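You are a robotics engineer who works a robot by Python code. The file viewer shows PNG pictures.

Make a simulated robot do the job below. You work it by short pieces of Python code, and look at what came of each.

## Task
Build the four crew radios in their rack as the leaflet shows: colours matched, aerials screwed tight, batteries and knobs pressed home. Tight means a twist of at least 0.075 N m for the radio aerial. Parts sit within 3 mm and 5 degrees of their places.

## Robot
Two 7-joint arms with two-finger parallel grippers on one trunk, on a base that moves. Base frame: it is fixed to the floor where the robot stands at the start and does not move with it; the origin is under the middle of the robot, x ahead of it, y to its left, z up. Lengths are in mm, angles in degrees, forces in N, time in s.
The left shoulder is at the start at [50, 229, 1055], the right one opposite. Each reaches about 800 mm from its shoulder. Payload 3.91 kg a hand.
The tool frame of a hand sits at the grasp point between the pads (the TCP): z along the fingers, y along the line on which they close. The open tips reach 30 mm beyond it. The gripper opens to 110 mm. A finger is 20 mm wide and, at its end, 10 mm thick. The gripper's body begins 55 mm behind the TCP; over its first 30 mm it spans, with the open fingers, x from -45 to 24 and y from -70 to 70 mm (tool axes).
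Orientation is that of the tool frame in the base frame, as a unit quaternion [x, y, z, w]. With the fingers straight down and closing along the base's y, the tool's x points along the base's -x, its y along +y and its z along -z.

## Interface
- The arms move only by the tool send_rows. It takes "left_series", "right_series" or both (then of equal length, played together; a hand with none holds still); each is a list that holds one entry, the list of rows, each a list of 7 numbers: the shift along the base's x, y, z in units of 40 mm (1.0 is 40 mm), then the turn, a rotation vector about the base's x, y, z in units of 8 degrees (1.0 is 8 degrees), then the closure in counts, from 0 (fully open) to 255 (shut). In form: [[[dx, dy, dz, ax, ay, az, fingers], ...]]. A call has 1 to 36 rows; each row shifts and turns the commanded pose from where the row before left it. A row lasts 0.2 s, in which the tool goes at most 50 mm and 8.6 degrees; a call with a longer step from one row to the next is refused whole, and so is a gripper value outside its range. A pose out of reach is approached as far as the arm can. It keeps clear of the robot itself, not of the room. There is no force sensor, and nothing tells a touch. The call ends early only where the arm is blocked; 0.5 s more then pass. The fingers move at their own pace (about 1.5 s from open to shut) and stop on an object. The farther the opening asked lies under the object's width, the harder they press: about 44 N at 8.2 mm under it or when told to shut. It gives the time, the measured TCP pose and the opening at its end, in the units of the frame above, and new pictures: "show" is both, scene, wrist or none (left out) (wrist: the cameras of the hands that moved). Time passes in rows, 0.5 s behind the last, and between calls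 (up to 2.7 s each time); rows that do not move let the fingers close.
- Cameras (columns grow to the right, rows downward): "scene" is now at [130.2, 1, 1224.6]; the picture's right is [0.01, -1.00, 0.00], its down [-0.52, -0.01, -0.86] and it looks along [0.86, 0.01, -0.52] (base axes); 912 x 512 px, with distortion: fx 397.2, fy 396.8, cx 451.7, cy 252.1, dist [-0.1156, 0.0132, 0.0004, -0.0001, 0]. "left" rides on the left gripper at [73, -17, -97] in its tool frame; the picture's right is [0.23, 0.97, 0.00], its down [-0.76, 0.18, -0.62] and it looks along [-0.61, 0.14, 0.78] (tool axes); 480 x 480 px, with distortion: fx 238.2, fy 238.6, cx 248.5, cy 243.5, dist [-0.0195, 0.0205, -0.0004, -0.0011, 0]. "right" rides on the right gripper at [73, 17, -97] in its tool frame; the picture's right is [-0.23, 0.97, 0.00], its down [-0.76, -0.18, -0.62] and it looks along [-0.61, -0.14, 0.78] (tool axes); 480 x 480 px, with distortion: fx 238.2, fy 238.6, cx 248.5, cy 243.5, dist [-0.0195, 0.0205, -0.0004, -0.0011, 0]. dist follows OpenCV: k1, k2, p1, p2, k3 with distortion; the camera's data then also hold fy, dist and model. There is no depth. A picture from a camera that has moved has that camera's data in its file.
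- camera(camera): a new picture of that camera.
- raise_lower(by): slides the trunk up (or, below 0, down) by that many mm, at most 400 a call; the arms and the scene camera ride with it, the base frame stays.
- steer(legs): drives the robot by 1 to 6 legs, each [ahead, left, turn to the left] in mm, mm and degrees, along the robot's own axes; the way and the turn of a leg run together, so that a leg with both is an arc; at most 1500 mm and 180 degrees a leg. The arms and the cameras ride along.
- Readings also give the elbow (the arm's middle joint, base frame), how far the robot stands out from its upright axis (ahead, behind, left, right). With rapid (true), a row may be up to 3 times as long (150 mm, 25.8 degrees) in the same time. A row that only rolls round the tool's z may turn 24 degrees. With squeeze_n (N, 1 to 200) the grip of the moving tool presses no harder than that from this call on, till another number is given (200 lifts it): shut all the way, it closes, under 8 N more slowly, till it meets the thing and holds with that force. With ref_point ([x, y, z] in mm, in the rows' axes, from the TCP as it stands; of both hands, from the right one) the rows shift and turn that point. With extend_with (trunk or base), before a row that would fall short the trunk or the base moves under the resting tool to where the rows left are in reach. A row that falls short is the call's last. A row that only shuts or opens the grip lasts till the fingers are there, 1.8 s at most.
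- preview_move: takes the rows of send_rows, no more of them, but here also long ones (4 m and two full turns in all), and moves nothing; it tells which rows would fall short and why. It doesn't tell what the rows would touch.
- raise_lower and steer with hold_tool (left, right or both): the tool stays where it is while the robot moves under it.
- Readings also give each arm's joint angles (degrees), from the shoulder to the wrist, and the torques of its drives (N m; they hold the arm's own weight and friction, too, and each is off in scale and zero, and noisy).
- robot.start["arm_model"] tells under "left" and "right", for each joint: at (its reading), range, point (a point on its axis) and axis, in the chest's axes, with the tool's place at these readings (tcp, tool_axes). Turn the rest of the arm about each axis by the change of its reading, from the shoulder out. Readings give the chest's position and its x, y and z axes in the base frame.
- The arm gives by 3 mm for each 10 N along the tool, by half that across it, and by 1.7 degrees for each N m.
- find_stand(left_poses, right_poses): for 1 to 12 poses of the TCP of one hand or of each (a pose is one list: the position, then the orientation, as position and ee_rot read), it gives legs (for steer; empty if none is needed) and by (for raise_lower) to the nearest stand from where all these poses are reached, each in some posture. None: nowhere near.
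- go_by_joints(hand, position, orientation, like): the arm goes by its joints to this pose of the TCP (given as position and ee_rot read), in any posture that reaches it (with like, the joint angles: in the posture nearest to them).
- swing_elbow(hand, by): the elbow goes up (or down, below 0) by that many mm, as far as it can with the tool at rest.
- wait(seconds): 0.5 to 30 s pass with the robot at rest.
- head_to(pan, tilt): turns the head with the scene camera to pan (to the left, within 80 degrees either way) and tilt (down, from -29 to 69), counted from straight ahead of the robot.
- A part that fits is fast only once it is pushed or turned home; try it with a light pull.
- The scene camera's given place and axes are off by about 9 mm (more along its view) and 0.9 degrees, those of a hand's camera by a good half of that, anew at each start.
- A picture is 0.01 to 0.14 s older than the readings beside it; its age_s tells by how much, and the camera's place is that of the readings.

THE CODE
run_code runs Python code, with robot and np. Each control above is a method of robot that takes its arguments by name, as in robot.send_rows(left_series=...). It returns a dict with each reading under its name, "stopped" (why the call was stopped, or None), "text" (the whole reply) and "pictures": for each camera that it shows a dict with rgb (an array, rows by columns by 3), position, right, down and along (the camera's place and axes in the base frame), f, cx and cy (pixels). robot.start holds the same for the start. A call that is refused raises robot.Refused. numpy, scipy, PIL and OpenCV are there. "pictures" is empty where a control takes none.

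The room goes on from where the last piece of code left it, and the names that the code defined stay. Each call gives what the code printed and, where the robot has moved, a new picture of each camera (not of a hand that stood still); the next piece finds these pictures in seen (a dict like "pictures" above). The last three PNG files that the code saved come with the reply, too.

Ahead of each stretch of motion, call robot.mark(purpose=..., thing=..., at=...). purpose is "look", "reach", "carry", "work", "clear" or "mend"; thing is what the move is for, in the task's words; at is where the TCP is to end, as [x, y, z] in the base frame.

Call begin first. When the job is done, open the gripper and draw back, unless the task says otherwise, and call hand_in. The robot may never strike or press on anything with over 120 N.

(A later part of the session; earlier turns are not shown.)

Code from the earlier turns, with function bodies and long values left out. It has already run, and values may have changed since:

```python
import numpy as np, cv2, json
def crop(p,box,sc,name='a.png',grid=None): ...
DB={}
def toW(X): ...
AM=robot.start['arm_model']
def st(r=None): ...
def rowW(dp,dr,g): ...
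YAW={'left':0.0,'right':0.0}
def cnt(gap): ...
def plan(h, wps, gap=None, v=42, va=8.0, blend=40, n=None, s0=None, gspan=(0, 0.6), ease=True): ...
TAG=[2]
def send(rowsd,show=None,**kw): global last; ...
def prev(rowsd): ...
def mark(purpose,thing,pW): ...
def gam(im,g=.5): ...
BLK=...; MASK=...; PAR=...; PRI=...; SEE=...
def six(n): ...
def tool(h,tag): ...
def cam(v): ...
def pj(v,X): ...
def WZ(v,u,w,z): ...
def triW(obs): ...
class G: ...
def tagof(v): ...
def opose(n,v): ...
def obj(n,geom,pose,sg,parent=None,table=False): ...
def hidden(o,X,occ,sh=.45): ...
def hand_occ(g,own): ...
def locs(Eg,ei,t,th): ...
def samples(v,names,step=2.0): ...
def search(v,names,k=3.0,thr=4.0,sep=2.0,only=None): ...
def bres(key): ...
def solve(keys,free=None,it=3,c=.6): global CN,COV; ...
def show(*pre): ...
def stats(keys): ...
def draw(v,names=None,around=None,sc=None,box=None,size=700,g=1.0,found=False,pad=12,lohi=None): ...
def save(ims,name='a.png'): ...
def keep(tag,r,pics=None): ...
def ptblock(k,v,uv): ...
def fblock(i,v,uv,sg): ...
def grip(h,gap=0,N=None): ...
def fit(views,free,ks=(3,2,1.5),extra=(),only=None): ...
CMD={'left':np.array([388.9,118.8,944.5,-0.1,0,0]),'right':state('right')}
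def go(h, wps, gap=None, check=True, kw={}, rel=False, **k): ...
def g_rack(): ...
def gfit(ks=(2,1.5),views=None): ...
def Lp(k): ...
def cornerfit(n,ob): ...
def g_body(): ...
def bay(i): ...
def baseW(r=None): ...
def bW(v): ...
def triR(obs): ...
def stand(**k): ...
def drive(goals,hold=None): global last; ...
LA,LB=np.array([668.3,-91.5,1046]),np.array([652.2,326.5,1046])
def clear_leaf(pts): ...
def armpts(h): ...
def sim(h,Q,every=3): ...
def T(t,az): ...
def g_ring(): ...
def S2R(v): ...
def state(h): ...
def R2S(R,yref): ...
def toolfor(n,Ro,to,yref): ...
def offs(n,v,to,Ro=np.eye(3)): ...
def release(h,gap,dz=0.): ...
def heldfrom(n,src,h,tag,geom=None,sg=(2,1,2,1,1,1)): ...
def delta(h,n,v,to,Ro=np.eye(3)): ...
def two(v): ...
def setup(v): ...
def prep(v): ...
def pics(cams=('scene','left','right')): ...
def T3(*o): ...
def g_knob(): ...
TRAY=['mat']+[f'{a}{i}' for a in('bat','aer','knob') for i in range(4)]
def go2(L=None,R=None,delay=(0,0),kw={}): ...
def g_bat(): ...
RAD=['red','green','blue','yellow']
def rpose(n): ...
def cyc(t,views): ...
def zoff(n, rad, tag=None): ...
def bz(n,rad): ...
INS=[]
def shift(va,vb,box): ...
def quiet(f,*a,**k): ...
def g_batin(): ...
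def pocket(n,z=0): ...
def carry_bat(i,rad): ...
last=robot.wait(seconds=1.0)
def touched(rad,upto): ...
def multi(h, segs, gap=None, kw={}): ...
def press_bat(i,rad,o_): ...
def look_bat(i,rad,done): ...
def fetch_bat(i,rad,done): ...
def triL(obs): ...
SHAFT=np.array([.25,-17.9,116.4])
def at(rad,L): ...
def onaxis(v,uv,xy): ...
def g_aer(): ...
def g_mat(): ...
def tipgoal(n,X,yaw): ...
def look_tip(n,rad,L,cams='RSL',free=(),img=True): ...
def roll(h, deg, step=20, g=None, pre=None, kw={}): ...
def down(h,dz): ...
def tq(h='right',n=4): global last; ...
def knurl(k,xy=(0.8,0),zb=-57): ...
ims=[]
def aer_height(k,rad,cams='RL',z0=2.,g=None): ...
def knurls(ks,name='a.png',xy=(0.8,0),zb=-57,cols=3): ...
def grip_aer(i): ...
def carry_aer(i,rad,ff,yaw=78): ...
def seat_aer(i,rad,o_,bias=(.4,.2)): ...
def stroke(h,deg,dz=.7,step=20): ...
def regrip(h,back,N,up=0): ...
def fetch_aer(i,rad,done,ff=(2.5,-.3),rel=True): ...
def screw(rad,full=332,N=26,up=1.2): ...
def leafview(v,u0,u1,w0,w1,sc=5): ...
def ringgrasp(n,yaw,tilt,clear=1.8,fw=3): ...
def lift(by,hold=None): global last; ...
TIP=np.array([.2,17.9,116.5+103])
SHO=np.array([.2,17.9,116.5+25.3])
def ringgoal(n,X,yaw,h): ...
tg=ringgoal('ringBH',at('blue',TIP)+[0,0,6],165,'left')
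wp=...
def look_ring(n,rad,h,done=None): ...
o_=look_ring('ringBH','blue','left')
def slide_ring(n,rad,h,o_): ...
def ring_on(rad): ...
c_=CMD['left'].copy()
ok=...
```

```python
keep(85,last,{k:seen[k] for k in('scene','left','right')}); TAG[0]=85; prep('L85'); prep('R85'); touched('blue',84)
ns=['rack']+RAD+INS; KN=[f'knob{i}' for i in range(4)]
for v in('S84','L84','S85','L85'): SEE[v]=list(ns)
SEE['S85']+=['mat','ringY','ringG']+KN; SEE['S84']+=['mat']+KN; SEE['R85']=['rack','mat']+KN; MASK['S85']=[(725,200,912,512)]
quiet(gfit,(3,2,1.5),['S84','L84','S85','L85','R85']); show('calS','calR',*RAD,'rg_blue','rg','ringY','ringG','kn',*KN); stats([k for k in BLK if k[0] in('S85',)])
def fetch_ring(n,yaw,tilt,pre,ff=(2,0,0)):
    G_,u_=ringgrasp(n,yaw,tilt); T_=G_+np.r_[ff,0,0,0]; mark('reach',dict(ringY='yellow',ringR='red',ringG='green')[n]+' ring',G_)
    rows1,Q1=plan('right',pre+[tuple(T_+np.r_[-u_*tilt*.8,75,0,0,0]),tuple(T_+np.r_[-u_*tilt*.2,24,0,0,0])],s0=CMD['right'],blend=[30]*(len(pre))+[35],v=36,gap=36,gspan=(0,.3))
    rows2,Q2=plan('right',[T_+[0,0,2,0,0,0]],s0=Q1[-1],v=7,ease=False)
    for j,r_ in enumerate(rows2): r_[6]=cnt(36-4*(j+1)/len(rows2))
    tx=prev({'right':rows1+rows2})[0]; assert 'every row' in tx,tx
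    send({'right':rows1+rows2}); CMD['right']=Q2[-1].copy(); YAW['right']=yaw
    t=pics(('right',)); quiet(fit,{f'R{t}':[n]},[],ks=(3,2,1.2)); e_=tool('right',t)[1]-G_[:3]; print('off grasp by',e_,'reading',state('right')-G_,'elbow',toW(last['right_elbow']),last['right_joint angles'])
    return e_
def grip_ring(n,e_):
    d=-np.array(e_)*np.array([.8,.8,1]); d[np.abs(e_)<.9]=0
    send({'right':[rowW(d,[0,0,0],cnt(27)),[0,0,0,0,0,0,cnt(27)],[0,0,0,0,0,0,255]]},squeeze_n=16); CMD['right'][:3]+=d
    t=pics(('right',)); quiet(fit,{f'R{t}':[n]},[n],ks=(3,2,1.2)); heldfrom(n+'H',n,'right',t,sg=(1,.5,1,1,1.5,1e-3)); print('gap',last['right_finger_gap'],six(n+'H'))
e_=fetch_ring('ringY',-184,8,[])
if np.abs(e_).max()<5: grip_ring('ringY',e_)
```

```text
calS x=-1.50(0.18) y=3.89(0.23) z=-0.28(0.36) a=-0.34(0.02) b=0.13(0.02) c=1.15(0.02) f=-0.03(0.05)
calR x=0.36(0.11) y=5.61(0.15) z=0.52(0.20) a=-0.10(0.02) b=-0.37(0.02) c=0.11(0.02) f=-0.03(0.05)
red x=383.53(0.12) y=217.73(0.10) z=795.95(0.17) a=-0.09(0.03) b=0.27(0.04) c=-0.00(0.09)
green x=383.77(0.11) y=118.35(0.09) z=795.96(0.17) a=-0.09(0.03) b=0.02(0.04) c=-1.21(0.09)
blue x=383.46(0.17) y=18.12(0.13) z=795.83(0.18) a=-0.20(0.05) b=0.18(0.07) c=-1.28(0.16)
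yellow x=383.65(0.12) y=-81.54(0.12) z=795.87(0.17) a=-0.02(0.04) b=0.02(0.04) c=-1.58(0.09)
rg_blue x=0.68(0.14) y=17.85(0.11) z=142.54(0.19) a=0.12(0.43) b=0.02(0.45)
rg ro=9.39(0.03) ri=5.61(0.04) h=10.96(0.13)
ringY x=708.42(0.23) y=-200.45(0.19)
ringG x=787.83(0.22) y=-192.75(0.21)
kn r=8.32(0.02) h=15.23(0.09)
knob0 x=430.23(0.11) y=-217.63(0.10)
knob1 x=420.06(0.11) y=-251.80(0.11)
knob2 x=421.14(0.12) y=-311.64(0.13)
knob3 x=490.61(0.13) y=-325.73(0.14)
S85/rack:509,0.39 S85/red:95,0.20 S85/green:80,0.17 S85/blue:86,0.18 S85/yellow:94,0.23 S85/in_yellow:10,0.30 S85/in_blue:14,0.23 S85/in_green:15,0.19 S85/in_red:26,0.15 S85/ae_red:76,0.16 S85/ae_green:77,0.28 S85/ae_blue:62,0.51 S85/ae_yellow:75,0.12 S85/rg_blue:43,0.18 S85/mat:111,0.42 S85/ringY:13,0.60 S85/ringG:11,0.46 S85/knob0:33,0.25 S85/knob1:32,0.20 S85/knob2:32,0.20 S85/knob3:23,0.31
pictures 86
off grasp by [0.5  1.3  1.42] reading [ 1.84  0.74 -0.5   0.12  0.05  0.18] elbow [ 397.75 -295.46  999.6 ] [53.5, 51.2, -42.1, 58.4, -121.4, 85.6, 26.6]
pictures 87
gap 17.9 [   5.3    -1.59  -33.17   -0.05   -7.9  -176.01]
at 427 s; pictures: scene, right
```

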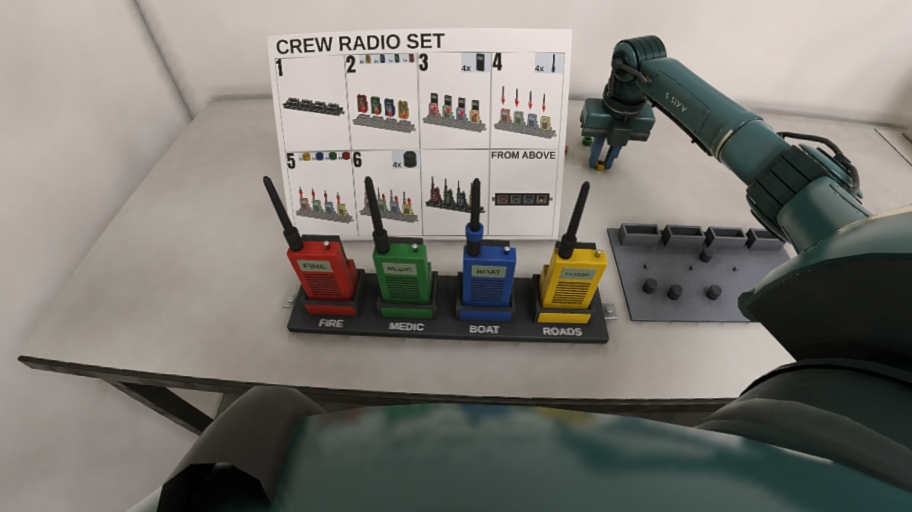

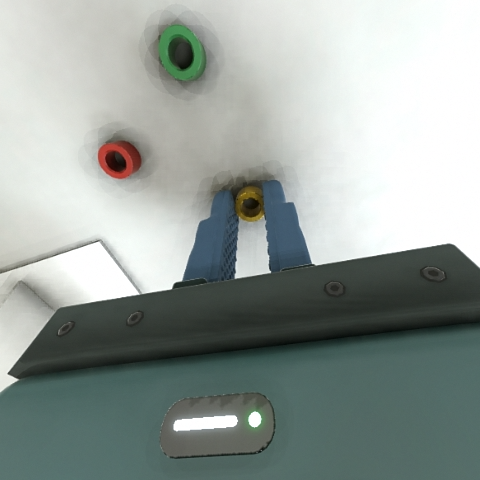

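```python
import inspect
print(st())
print(CMD)
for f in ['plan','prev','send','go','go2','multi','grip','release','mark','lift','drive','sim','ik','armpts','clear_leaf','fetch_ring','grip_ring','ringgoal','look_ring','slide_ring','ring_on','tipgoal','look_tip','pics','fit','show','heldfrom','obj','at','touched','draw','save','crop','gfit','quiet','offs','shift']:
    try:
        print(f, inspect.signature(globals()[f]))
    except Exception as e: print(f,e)
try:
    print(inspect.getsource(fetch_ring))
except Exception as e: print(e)
print(RAD, INS, TRAY, KN)
```

```text
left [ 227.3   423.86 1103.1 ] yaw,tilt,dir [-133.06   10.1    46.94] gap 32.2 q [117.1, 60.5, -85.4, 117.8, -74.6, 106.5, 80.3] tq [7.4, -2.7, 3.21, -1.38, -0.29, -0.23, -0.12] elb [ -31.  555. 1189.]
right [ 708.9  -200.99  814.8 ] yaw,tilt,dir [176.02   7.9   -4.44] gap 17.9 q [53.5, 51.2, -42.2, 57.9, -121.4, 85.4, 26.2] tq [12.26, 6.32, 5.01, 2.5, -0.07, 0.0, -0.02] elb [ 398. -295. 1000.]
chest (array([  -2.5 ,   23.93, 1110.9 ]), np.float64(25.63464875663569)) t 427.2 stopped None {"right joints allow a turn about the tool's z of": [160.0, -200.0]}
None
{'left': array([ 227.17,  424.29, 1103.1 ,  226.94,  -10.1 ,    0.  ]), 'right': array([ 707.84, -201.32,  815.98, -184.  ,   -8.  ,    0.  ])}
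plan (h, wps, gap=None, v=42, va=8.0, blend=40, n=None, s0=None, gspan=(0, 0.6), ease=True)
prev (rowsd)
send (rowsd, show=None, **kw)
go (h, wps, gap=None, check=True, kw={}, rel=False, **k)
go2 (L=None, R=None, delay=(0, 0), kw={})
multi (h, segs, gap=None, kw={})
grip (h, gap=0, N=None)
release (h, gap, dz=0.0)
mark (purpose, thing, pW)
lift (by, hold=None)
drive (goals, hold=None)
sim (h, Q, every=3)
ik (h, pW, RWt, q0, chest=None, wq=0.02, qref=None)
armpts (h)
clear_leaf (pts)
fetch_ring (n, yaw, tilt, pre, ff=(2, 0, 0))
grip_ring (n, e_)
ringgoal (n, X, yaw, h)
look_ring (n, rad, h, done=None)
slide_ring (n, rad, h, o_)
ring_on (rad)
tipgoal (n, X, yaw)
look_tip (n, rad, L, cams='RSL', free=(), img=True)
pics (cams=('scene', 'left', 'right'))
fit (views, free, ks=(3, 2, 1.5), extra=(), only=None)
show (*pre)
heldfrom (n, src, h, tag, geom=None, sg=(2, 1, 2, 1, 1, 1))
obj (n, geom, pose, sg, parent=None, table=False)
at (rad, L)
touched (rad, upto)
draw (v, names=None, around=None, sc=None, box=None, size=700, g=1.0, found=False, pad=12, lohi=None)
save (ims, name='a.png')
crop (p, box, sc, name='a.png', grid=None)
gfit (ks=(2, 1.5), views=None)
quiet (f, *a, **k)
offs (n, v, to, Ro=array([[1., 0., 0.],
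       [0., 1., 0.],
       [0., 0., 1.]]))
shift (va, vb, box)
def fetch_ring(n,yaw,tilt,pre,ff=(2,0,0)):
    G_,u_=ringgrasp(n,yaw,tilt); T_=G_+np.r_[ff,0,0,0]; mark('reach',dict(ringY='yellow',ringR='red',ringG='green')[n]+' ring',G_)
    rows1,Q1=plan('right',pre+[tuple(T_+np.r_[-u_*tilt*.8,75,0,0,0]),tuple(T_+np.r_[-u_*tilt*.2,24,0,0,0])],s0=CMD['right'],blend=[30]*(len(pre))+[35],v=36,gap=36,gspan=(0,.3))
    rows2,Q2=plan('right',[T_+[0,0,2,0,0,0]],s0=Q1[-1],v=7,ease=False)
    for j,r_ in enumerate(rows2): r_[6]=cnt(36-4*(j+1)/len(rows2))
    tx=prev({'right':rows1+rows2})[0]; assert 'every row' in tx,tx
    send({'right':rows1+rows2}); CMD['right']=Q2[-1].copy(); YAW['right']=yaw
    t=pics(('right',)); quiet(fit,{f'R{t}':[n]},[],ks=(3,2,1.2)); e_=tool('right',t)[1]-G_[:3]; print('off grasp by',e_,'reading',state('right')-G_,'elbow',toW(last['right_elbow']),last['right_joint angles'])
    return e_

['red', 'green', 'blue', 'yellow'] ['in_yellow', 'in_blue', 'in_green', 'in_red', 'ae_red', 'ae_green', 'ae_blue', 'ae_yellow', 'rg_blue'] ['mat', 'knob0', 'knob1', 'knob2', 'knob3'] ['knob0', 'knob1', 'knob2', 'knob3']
at 427 s; pictures: none, as the robot has not moved
```

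```python
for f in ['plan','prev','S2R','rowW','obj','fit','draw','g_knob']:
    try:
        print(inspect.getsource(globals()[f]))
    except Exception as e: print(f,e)
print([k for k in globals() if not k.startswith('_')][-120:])
for r in RAD: print(r,six(r),at(r,TIP),at(r,SHAFT))
```

```text
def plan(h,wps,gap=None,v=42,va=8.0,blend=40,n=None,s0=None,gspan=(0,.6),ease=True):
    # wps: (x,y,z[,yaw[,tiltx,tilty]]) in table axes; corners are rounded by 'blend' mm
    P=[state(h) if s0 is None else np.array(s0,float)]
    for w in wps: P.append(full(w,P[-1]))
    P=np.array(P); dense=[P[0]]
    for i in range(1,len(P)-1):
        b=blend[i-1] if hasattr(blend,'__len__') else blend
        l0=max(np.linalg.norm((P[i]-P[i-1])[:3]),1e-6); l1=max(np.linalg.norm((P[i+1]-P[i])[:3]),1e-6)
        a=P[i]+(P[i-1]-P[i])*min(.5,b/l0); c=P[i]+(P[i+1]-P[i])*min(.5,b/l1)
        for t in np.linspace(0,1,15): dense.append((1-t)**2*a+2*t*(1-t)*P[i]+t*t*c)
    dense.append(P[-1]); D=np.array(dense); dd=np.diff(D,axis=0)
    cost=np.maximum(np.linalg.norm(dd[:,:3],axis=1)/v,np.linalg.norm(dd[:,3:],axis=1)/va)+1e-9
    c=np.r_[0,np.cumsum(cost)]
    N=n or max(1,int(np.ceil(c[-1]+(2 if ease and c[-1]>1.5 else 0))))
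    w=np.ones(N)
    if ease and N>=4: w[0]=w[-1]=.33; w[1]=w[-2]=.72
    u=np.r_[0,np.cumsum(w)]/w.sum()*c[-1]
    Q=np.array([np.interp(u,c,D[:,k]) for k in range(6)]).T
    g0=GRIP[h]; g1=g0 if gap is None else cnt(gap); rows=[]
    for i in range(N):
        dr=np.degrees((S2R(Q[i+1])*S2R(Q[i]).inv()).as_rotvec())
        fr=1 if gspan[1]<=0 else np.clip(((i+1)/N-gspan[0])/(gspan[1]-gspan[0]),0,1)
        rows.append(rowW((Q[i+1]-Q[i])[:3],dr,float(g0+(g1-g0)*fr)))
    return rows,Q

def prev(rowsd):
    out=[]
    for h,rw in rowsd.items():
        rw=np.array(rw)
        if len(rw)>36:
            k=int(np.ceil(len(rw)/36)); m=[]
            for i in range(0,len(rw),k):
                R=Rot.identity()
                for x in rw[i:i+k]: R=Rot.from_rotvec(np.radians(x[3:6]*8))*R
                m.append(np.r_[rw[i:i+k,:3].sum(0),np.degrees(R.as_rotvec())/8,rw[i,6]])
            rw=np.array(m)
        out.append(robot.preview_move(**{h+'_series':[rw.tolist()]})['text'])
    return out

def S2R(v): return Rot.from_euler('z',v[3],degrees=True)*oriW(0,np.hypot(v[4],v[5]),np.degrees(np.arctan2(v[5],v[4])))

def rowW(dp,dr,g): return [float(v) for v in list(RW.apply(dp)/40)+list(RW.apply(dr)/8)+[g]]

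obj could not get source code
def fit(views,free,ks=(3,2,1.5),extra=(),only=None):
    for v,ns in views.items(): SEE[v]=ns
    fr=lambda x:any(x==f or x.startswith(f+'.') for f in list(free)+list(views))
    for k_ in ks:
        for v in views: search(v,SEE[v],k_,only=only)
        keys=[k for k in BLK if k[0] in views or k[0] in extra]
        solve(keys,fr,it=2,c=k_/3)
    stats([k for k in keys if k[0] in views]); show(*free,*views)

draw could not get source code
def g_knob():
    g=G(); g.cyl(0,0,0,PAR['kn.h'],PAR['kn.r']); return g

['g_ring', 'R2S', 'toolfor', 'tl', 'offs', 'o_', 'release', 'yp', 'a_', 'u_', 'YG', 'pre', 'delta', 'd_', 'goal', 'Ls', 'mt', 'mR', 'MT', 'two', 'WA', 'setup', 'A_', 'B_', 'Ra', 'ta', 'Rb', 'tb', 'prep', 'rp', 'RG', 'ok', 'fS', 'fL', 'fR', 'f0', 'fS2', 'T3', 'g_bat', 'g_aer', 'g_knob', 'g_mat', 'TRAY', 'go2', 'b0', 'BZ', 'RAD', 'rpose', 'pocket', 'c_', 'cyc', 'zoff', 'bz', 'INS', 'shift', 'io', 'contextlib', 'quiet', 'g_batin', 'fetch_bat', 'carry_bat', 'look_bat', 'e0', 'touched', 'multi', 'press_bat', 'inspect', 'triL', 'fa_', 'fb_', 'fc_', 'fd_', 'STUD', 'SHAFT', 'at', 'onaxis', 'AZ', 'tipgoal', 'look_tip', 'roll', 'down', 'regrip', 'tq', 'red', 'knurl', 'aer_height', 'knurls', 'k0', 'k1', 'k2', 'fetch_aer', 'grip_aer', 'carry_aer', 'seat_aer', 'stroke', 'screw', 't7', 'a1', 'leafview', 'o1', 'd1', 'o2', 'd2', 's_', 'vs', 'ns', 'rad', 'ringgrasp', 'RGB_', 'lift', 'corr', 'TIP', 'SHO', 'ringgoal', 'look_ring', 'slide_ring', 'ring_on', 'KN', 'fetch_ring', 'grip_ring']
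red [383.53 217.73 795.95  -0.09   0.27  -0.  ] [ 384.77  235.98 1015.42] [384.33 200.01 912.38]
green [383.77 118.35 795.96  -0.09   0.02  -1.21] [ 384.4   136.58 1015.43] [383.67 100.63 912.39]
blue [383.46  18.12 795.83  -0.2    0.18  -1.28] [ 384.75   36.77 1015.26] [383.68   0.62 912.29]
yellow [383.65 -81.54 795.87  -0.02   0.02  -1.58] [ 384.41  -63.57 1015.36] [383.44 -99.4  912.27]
at 427 s; pictures: none, as the robot has not moved
```

```python
t=pics(('scene','right','left'))
from PIL import Image
Image.fromarray(DB['S%d'%t]['rgb']).save('s.png'); Image.fromarray(DB['R%d'%t]['rgb']).save('r.png'); Image.fromarray(DB['L%d'%t]['rgb']).save('l.png')
print(armpts('right'))
```

```text
pictures 88
[[ 113.79 -102.84 1110.9 ]
 [ 141.65 -160.9  1110.9 ]
 [ 215.2  -205.97 1076.21]
 [ 398.79 -296.15 1001.04]
 [ 494.62 -275.95  995.78]
 [ 683.16 -198.54 1004.45]
 [ 690.75 -199.11  949.98]]
at 427 s; pictures: s.png, r.png, l.png
```

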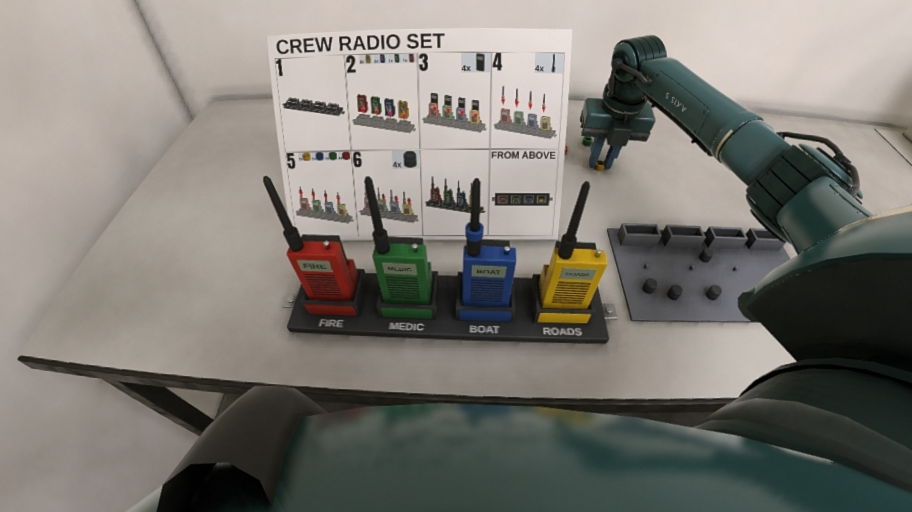

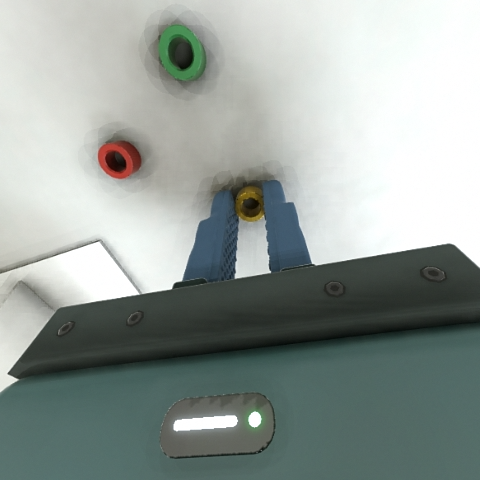

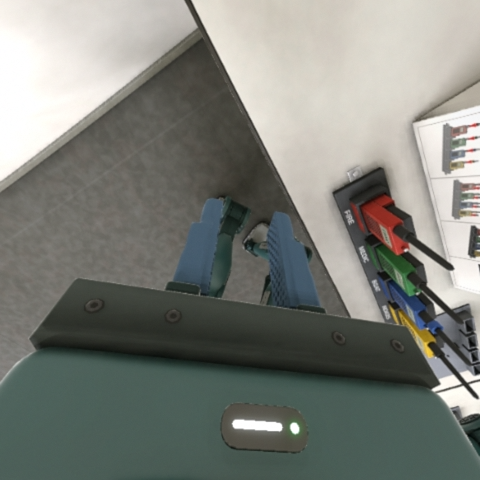

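```python
print(six('ringYH'))
for yaw in (-184,-170,-160):
    tg=ringgoal('ringYH',at('yellow',TIP)+[0,0,6],yaw,'right'); print(tg)
    c=CMD['right']
    wps=[(c[0]-4,c[1],c[2]+70,c[3],c[4],0),(560,-190,1010,(c[3]+yaw)/2,-8,0),(tg[0]+35,tg[1]-22,1078,yaw,tg[4],tg[5]),(tg[0],tg[1],1078,yaw,tg[4],tg[5]),tuple(tg)]
    rows,Q=plan('right',wps,s0=c,blend=[50,80,30,12])
    print(prev({'right':rows})[0][:900])
    if yaw==-184: sim('right',Q,2)
print(AM['right']['range'])
```

```text
[   5.3    -1.59  -33.17   -0.05   -7.9  -176.01]
[ 384.99  -65.18 1054.95 -184.     -7.9     0.05]
every row is in reach
[ 707. -201.  830. -184.   -8.    0.] [  54.   52.  -42.   60. -121.   87.   27.] 0.0 elb [ 398. -301. 1005.] [345. 112.]
[ 688. -200.  896. -184.   -8.    0.] [  57.   57.  -40.   70. -118.   96.   32.] 0.0 elb [ 393. -321. 1025.] [359. 114.]
[ 628. -195.  952. -184.   -8.    0.] [  54.   66.  -36.   89. -110.  104.   42.] 0.0 elb [ 370. -360. 1044.] [402. 154.]
[ 564. -182. 1002. -184.   -8.    0.] [  55.   72.  -32.  105. -102.  111.   53.] 0.0 elb [ 354. -382. 1063.] [428. 213.]
[ 500. -146. 1039. -184.   -8.    0.] [ 67.  73. -40. 117. -91. 115.  69.] 0.0 elb [ 358. -383. 1086.] [428. 271.]
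[ 439. -101. 1069. -184.   -8.    0.] [ 91.  70. -59. 126. -79. 115.  86.] 0.0 elb [ 375. -366. 1123.] [409. 327.]
[ 385.  -65. 1069. -184.   -8.    0.] [ 94.  63. -59. 133. -72. 115. 103.] 0.0 elb [ 398. -334. 1132.] [373. 343.]
[ 385.  -65. 1055. -184.   -8.    0.] [ 92.  64. -60. 135. -74. 113. 102.] 0.0 elb [ 396. -338. 1127.] [376. 340.]
[ 385.36  -64.99 1054.95 -170.     -7.9     0.05]
every row is in reach
[ 385.6   -64.8  1054.95 -160.     -7.9     0.05]
every row is in reach
[[-66.0, 170.0], [-23.0, 147.0], [-147.0, 147.0], [2.0, 144.0], [-164.0, 164.0], [-115.0, 115.0], [-172.0, 172.0]]
at 427 s; pictures: scene
```

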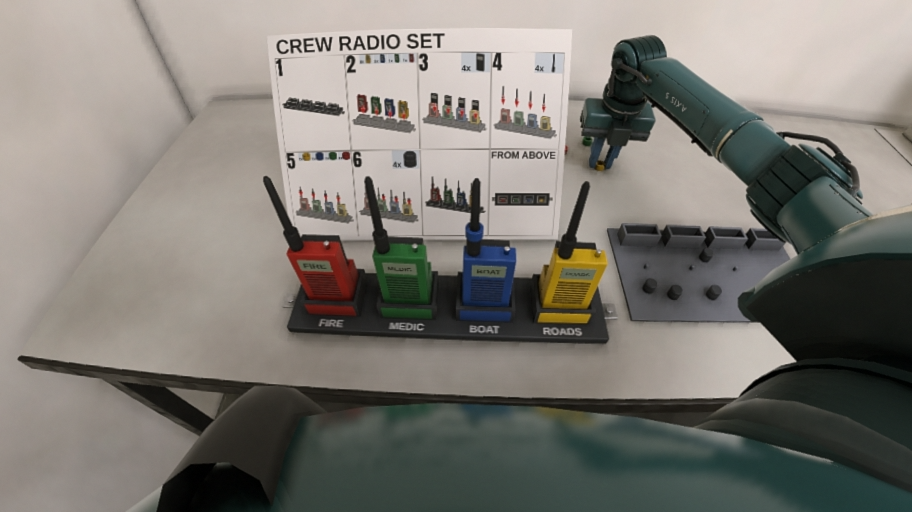

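```python
yaw=-184
tg=ringgoal('ringYH',at('yellow',TIP)+[0,0,6],yaw,'right'); tg[1]+=1.0
c=CMD['right']
mark('carry','yellow ring',tg)
go('right',[(c[0]-4,c[1],c[2]+70,c[3],c[4],0),(560,-195,1010,yaw,-8,0),(tg[0]+35,tg[1]-22,1075,yaw,tg[4],tg[5]),(tg[0],tg[1],1075,yaw,tg[4],tg[5]),tuple(tg)],blend=[50,80,30,12])
o_=look_ring('ringYH','yellow','right')
```

```text
right 14 rows; at [ 384.92  -65.28 1053.4  -183.98   -7.95    0.17] err [-0.08 -1.1  -1.55  0.02 -0.06  0.11] gap 17.9 q [101.9, 65.1, -70.8, 134.2, -72.7, 109.0, 100.8] tq [7.41, -1.59, 4.74, -2.45, -0.12, 0.04, -0.03]
pictures 89
offset [-0.82 -0.57  5.97] axis [0.01 0.01 1.  ] true-cmd [-0.15 -1.03 -0.35] held [  5.58  -1.16 -32.76   0.44  -8.57]
at 430 s; pictures: scene, right, a.png
```

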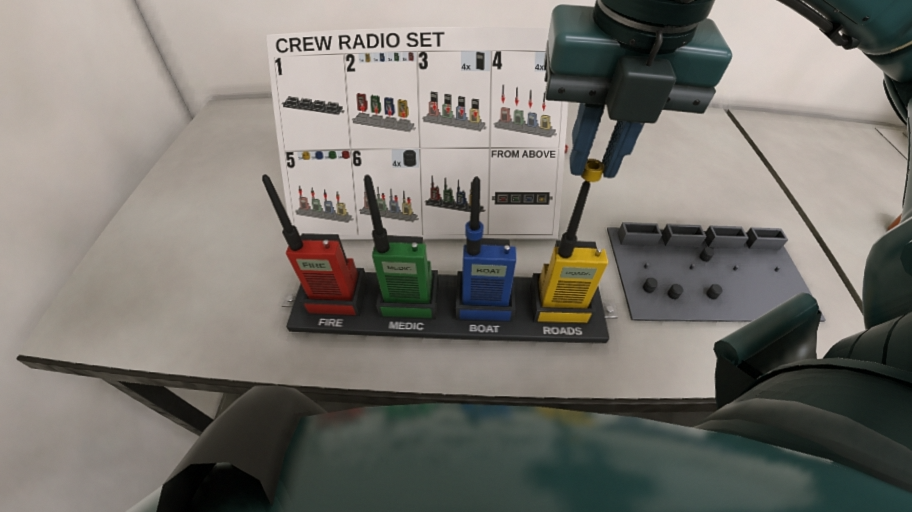

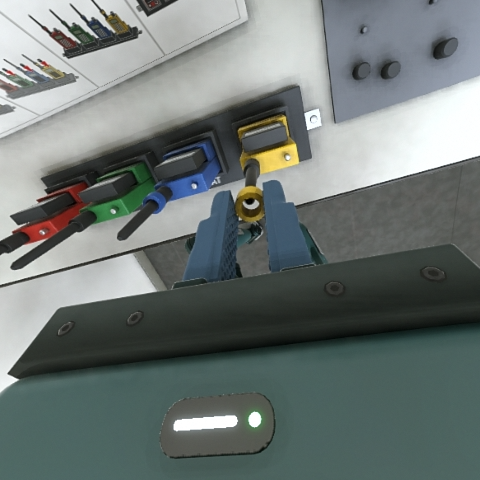

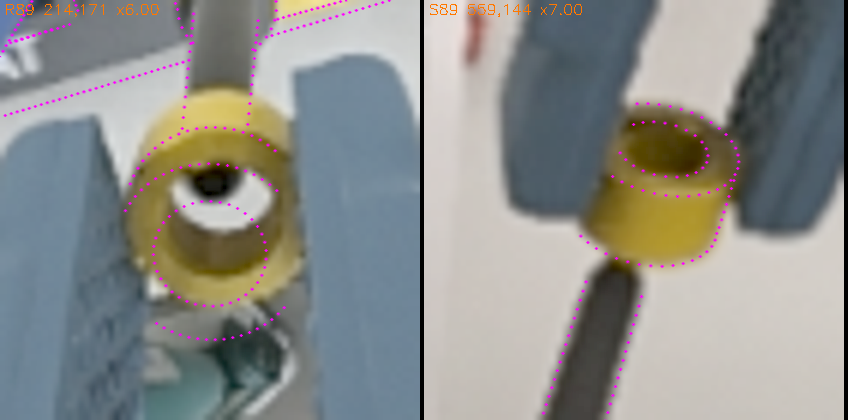

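```python
print([ (k,PAR[k],PRI.get(k)) for k in PAR if k.startswith('ringYH') or k.startswith('ringY.') or k.startswith('ringBH')])
print([k for k in BLK if 'ringY' in k[1]])
box=(214,171,284,241)
save([draw('R87',names=['ringY'],box=box,size=420,g=.6),draw('R86',names=['ringY'],box=box,size=420,g=.6),gam(crop(DB['R88'],box,6,None),.6)])
print(six('ringY'),tool('right',87)[1],tool('right',86)[1])
```

```text
[('ringY.x', np.float64(707.623330557363), (705.0, 8)), ('ringY.y', np.float64(-199.93421598167788), (-199.4, 8)), ('ringY.z', 0.0, (0.0, 0.001)), ('ringY.a', 0.0, (0.0, 0.001)), ('ringY.b', 0.0, (0.0, 0.001)), ('ringY.c', 0.0, (0.0, 0.001)), ('ringBH.x', np.float64(5.920537683758295), (5.4995011332977075, 1)), ('ringBH.y', np.float64(-0.22916370533979957), (-0.03046625811028632, 0.5)), ('ringBH.z', np.float64(-33.32534432178247), (-33.680972180918054, 1)), ('ringBH.a', np.float64(-0.39811153937152854), (0.3338840746428037, 1)), ('ringBH.b', np.float64(-26.85197286451547), (-24.170189701055996, 1.5)), ('ringBH.c', -156.98338567403968, (-156.98338567403968, 0.001)), ('ringYH.x', np.float64(5.575399010318323), (5.298027118449023, 1)), ('ringYH.y', np.float64(-1.155757248017918), (-1.5939056284215618, 0.5)), ('ringYH.z', np.float64(-32.757918536700004), (-33.17207573418817, 1)), ('ringYH.a', np.float64(0.4396457184234122), (-0.05408388995818203, 1)), ('ringYH.b', np.float64(-8.568026072164875), (-7.89505441439424, 1.5)), ('ringYH.c', -176.01408614484512, (-176.01408614484512, 0.001))]
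[('S2', 'pt:ringY'), ('R2', 'pt:ringY'), ('L19', 'ringY'), ('S9', 'ringY'), ('R72', 'ringY'), ('R2', 'ringY'), ('S2', 'ringY'), ('S8', 'ringY'), ('S85', 'ringY'), ('R86', 'ringY'), ('R87', 'ringY'), ('R89', 'ringYH'), ('S89', 'ringYH')]
[ 707.62 -199.93    0.      0.      0.      0.  ] [ 708.2  -201.54  816.09] [ 706.34 -198.97  816.82]
at 430 s; pictures: a.png
```

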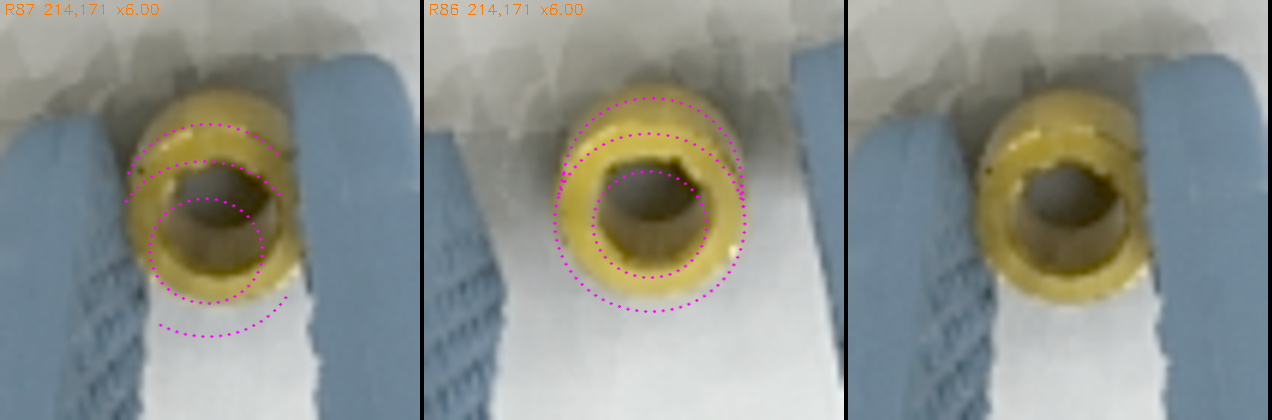

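```python
for k in [('R86','ringY'),('R87','ringY'),('R89','ringYH'),('S89','ringYH')]: BLK.pop(k,None)
# top-face centre seen in R89
uv=np.array([214+216/6,171+216/6])
def topc():
    R,p=opose('ringYH','R89'); return p+R@np.array([0,0,PAR.get('rg.h',11.)])
print([k for k in PAR if k.startswith('rg.') or k.startswith('ring.')])
from scipy.optimize import least_squares as lsq
def res(x):
    PAR['ringYH.x'],PAR['ringYH.y'],PAR['ringYH.z']=x
    vert=x[2]*np.cos(np.radians(8))-x[0]*np.sin(np.radians(8))
    return np.r_[pj('R89',topc())[0]-uv,(vert+33.5)/1.]
PAR['ringYH.a']=0; PAR['ringYH.b']=-7.9
so=lsq(res,[9,0,-33]); res(so.x); print(so.x)
for k,v_,s_ in zip('xyzab',[*so.x,0,-7.9],[1.5,.6,1.5,1,1.5]): PRI['ringYH.'+k]=(v_,s_)
ns=['rack']+RAD+INS+['ringYH']
quiet(fit,{'R89':ns,'S89':ns},['yellow','ringYH'],ks=(1.5,1.2))
R,p_=opose('ringYH','R89'); o_=p_-at('yellow',TIP); print(six('ringYH'),o_,R[:,2],tool('right',89)[1]-CMD['right'][:3])
save([draw('R89',box=box,size=420,g=.6),draw('S89',box=(559,144,619,204),size=420,g=.6)])
```

```text
['rg.ro', 'rg.ri', 'rg.h']
[  2.21   0.51 -33.52]
[   2.11    0.78  -33.25   -0.55   -6.77 -176.01] [ 2.5  -2.74  6.02] [-0.02 -0.01  1.  ] [-0.15 -0.99 -0.33]
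at 430 s; pictures: a.png
```

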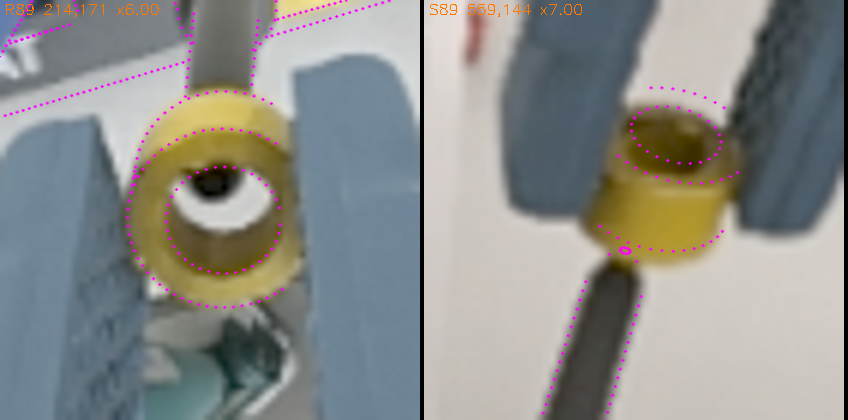

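```python
PAR['ringYH.x'],PAR['ringYH.y'],PAR['ringYH.z']=3.2,.4,-34.6
for k,v_,s_ in zip('xyzab',[3.2,.3,-34.5,0,-7.9],[2,.8,2,1,1.5]): PRI['ringYH.'+k]=(v_,s_)
fit({'R89':ns,'S89':ns},['yellow','ringYH'],ks=(1.5,1.2,1.2))
R,p_=opose('ringYH','R89'); o_=p_-at('yellow',TIP); print(six('ringYH'),o_,R[:,2],tool('right',89)[1]-CMD['right'][:3])
save([draw('R89',box=box,size=420,g=.6),draw('S89',box=(559,144,619,204),size=420,g=.6)])
```

```text
R89/rack:396,0.31 R89/red:18,0.25 R89/green:21,0.30 R89/blue:30,0.30 R89/yellow:52,0.36 R89/in_yellow:43,0.29 R89/in_blue:42,0.25 R89/in_green:35,0.33 R89/in_red:32,0.31 R89/ae_red:21,0.23 R89/ae_green:65,0.23 R89/ae_blue:38,0.54 R89/ae_yellow:28,0.20 R89/rg_blue:39,0.20 R89/ringYH:83,0.43 S89/rack:418,0.26 S89/red:89,0.21 S89/green:81,0.17 S89/blue:86,0.17 S89/yellow:97,0.25 S89/in_yellow:10,0.19 S89/in_blue:14,0.21 S89/in_green:15,0.25 S89/in_red:26,0.18 S89/ae_red:68,0.11 S89/ae_green:68,0.18 S89/ae_blue:51,0.42 S89/ae_yellow:65,0.11 S89/rg_blue:44,0.22 S89/ringYH:57,0.37
yellow x=383.22(0.20) y=-81.46(0.15) z=795.88(0.15) a=-0.03(0.07) b=0.25(0.11) c=-1.21(0.18)
ringYH x=3.11(0.13) y=0.37(0.13) z=-35.24(0.17) a=-0.32(0.70) b=-7.21(0.65)
R89 x=0.17(0.11) y=0.78(0.10) z=0.15(0.13) a=0.02(0.03) b=0.11(0.03) c=0.04(0.02)
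S89 x=-0.13(0.20) y=-0.49(0.20) z=0.17(0.17) a=0.02(0.02) b=0.01(0.03) c=-0.04(0.02)
[   3.11    0.37  -35.24   -0.32   -7.21 -176.01] [ 1.82 -2.23  3.93] [-0.01 -0.    1.  ] [-0.14 -0.94 -0.32]
at 430 s; pictures: a.png
```

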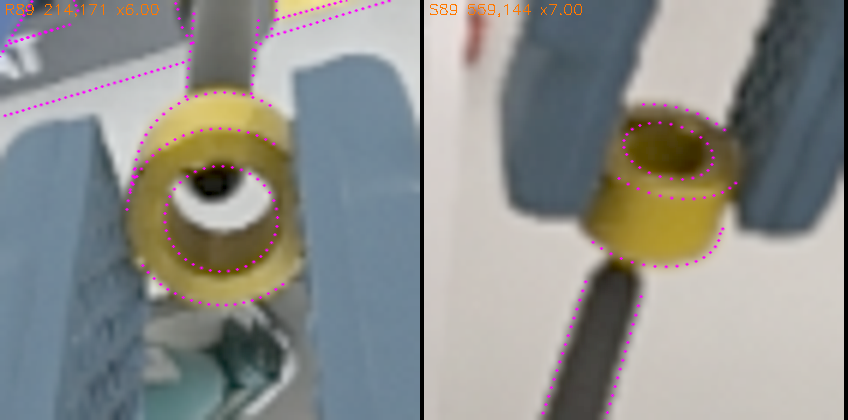

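```python
slide_ring('ringYH','yellow','right',o_)
```

```text
right 9 rows; at [ 383.48  -61.84 1003.1  -183.98] err [-0.06  0.55 -1.85  0.02 -0.16  0.07] gap 17.9 tq [7.43, -0.13, 4.61, -2.06, -0.21, 0.01, -0.1]
right 6 rows; at [ 383.41  -61.62  973.9  -183.98] err [-0.12  0.77  2.59  0.02 -0.22 -0.08] gap 17.9 tq [5.43, -0.44, 2.6, -1.09, -0.21, -0.01, -0.01]
pictures 90
ring over shoulder [0.44 0.56 0.52] true-cmd [-0.39  0.04  2.43]
at 434 s; pictures: scene, right, a.png
```

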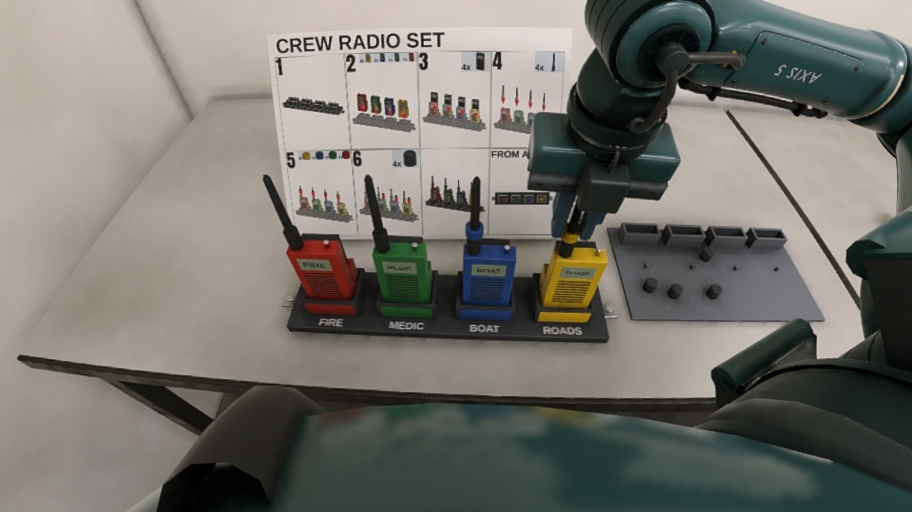

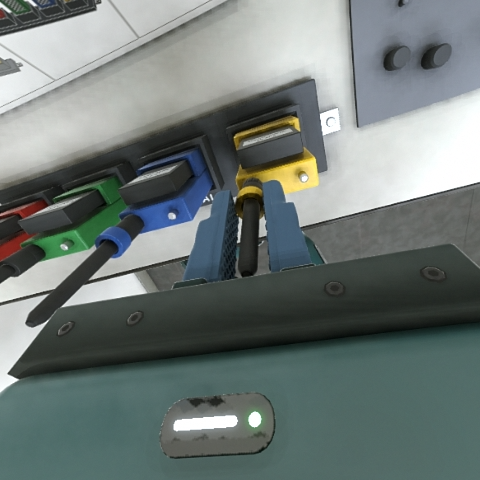

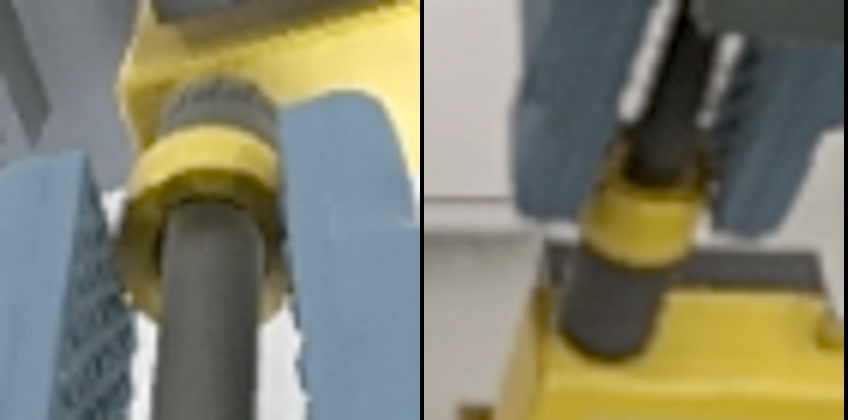

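```python
for n in ('ringR','ringG'): print(n,six(n),[k for k in BLK if k[1]==n])
save([draw('R86',names=['ringR','ringG'],box=(90,15,240,190),size=600,g=.6),draw('R87',names=['ringR','ringG'],box=(90,15,240,190),size=600,g=.6)])
c=CMD['right'].copy()
def trial(n,rad,yaw,tilt,yaw2):
    G_,u_=ringgrasp(n,yaw,tilt); T_=G_
    pre=[(c[0],c[1],1075,c[3],c[4],c[5]),(560,-215,1060,yaw,-tilt*.7,0)]
    rows1,Q1=plan('right',pre+[tuple(T_+np.r_[-u_*tilt*.8,75,0,0,0]),tuple(T_+np.r_[-u_*tilt*.2,24,0,0,0]),tuple(T_)],s0=c,blend=[30]*(len(pre))+[35,5],v=36)
    print(n,yaw,tilt,G_,prev({'right':rows1})[0][:300]); sim('right',Q1,3)
for yaw,tilt in ((-175,15),(-165,15),(-184,15)): trial('ringR','red',yaw,tilt,-170)
```

```text
ringR [ 755.37 -137.88    0.      0.      0.      0.  ] [('L20', 'ringR'), ('S9', 'ringR'), ('R72', 'ringR'), ('S2', 'ringR')]
ringG [ 787.83 -192.75    0.      0.      0.      0.  ] [('L20', 'ringG'), ('L19', 'ringG'), ('S9', 'ringG'), ('S2', 'ringG'), ('S8', 'ringG'), ('S85', 'ringG')]
ringR -175 15 [ 750.52 -138.31  815.87 -175.    -15.      0.  ] every row is in reach
[ 384.  -62.  983. -184.   -8.    0.] [ 92.  68. -76. 140. -86. 101. 101.] 0.0 elb [ 382. -355. 1117.] [396. 327.]
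[ 393.  -71. 1070. -184.   -8.    0.] [102.  65. -69. 132. -72. 111.  98.] 0.0 elb [ 385. -348. 1147.] [395. 350.]
[ 470. -137. 1068. -180.   -9.    0.] [100.  77. -70. 121. -81. 111.  70.] 0.0 elb [ 345. -394. 1130.] [450. 313.]
[ 547. -203. 1060. -176.  -10.    0.] [ 98.  82. -72. 106. -90. 107.  45.] 0.0 elb [ 328. -407. 1123.] [468. 278.]
[ 623. -188. 1000. -175.  -12.    0.] [ 91.  74. -77.  92. -97.  94.  38.] 0.0 elb [ 360. -380. 1114.] [428. 192.]
[ 694. -158.  933. -175.  -14.    0.] [  85.   62.  -80.   75. -101.   83.   33.] 0.0 elb [ 400. -330. 1097.] [363. 102.]
[ 746. -139.  851. -175.  -15.    0.] [  78.   50.  -82.   54. -102.   71.   26.] 0.0 elb [ 427. -272. 1065.] [302.  60.]
[ 751. -138.  816. -175.  -15.    0.] [  74.   47.  -82.   49. -102.   67.   24.] 0.0 elb [ 429. -259. 1050.] [292.  75.]
ringR -165 15 [ 750.67 -139.14  815.87 -165.    -15.      0.  ] every row is in reach
[ 384.  -62.  983. -184.   -8.    0.] [ 92.  68. -76. 140. -86. 101. 101.] 0.0 elb [ 382. -355. 1117.] [396. 327.]
[ 393.  -71. 1070. -183.   -8.    0.] [102.  66. -69. 132. -72. 111.  98.] 0.0 elb [ 385. -348. 1147.] [395. 350.]
[ 470. -137. 1068. -175.   -9.    0.] [100.  78. -70. 121. -81. 110.  65.] 0.0 elb [ 343. -395. 1129.] [452. 314.]
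[ 547. -203. 1060. -166.  -10.    0.] [ 97.  82. -72. 105. -88. 106.  35.] 0.0 elb [ 326. -409. 1122.] [471. 280.]
[ 623. -189. 1000. -165.  -12.    0.] [ 90.  75. -77.  92. -95.  93.  27.] 0.0 elb [ 357. -383. 1114.] [431. 196.]
[ 694. -160.  933. -165.  -14.    0.] [ 84.  63. -80.  74. -99.  81.  22.] 0.0 elb [ 398. -334. 1096.] [367. 109.]
[ 746. -140.  851. -165.  -15.    0.] [  77.   51.  -81.   53. -100.   70.   14.] 0.0 elb [ 425. -276. 1065.] [306.  70.]
[ 751. -139.  816. -165.  -15.    0.] [ 74.  48. -81.  48. -99.  66.  12.] 0.0 elb [ 428. -262. 1050.] [295.  82.]
ringR -184 15 [ 750.51 -137.54  815.87 -184.    -15.      0.  ] every row is in reach
[ 384.  -62.  983. -184.   -8.    0.] [ 92.  68. -76. 140. -86. 101. 101.] 0.0 elb [ 382. -355. 1117.] [396. 327.]
[ 393.  -71. 1070. -184.   -8.    0.] [103.  65. -69. 132. -72. 111.  99.] 0.0 elb [ 385. -347. 1147.] [395. 350.]
[ 470. -137. 1068. -184.   -9.    0.] [100.  77. -70. 121. -82. 111.  74.] 0.0 elb [ 346. -392. 1130.] [448. 313.]
[ 548. -203. 1060. -184.  -10.    0.] [ 98.  81. -73. 106. -91. 108.  53.] 0.0 elb [ 331. -405. 1124.] [465. 276.]
[ 623. -187. 1000. -184.  -12.    0.] [ 91.  73. -77.  92. -98.  95.  48.] 0.0 elb [ 363. -377. 1115.] [423. 188.]
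[ 694. -156.  933. -184.  -14.    0.] [  85.   61.  -81.   75. -103.   84.   43.] 0.0 elb [ 403. -326. 1097.] [358.  96.]
[ 746. -137.  851. -184.  -15.    0.] [  78.   49.  -82.   54. -104.   72.   36.] 0.0 elb [ 429. -267. 1066.] [298.  51.]
[ 751. -138.  816. -184.  -15.    0.] [  75.   46.  -82.   49. -104.   68.   34.] 0.0 elb [ 431. -254. 1051.] [288.  68.]
at 434 s; pictures: scene, a.png
```

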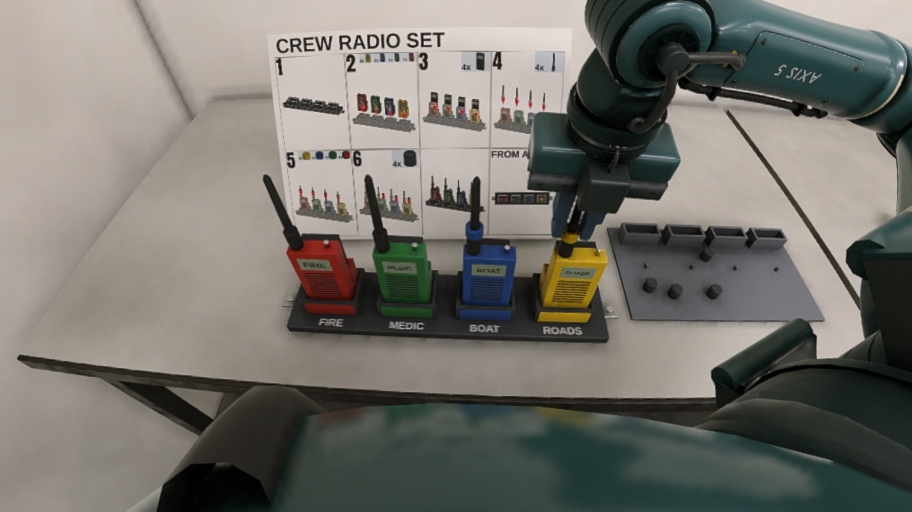

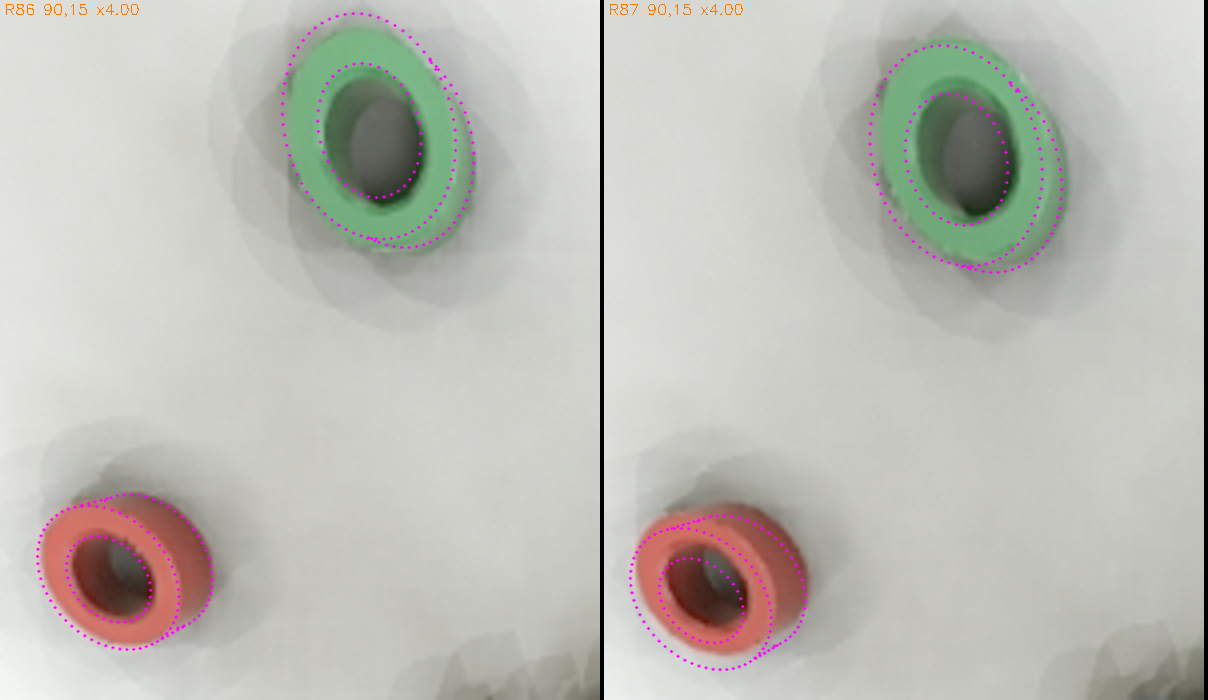

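```python
print(LA,LB,[k for k in DB if k[0]=='R'][-14:])
ims=[gam(crop(DB[v],(0,0,480,480),1.25,None),.9) for v in ('R81','R86')]
save(ims)
for t_ in (80,81,82,86):
    try: print(t_,tool('right',t_)[1])
    except Exception as e: print(t_,e)
```

```text
[ 668.3  -91.5 1046. ] [ 652.2  326.5 1046. ] ['R72', 'R73', 'R74', 'R75', 'R76', 'R77', 'R78', 'R84', 'R85', 'R86', 'R87', 'R88', 'R89', 'R90']
Traceback (most recent call last):
  File "code129", line 2, in <module>
    ims=[gam(crop(DB[v],(0,0,480,480),1.25,None),.9) for v in ('R81','R86')]
                  ~~^^^
KeyError: 'R81'
at 434 s; pictures: none, as the robot has not moved
```

```python
for t_ in (72,73,77,78,84,85,86):
    try: print(t_,tool('right',t_)[1])
    except Exception as e: print(t_,e)
save([gam(crop(DB[v],(0,0,480,480),1,None),.9) for v in ('R72','R77','R78')],'a.png')
save([gam(crop(DB[v],(0,130,240,370),2.5,None),.9) for v in ('R78','R86')],'b.png')
print([k for k in DB if k[0]=='S'][-16:])
```

```text
72 [381.81 -62.32 981.62]
73 [383.8  -61.87 973.61]
77 [ 408.2  -150.26 1082.69]
78 [-105.63 -121.63 1083.07]
84 [ -77.07 -277.63  961.42]
85 [ 577.24 -196.91  961.16]
86 [ 706.34 -198.97  816.82]
['S70', 'S71', 'S72', 'S73', 'S74', 'S75', 'S77', 'S78', 'S79', 'S82', 'S83', 'S84', 'S85', 'S88', 'S89', 'S90']
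at 434 s; pictures: a.png, b.png
```

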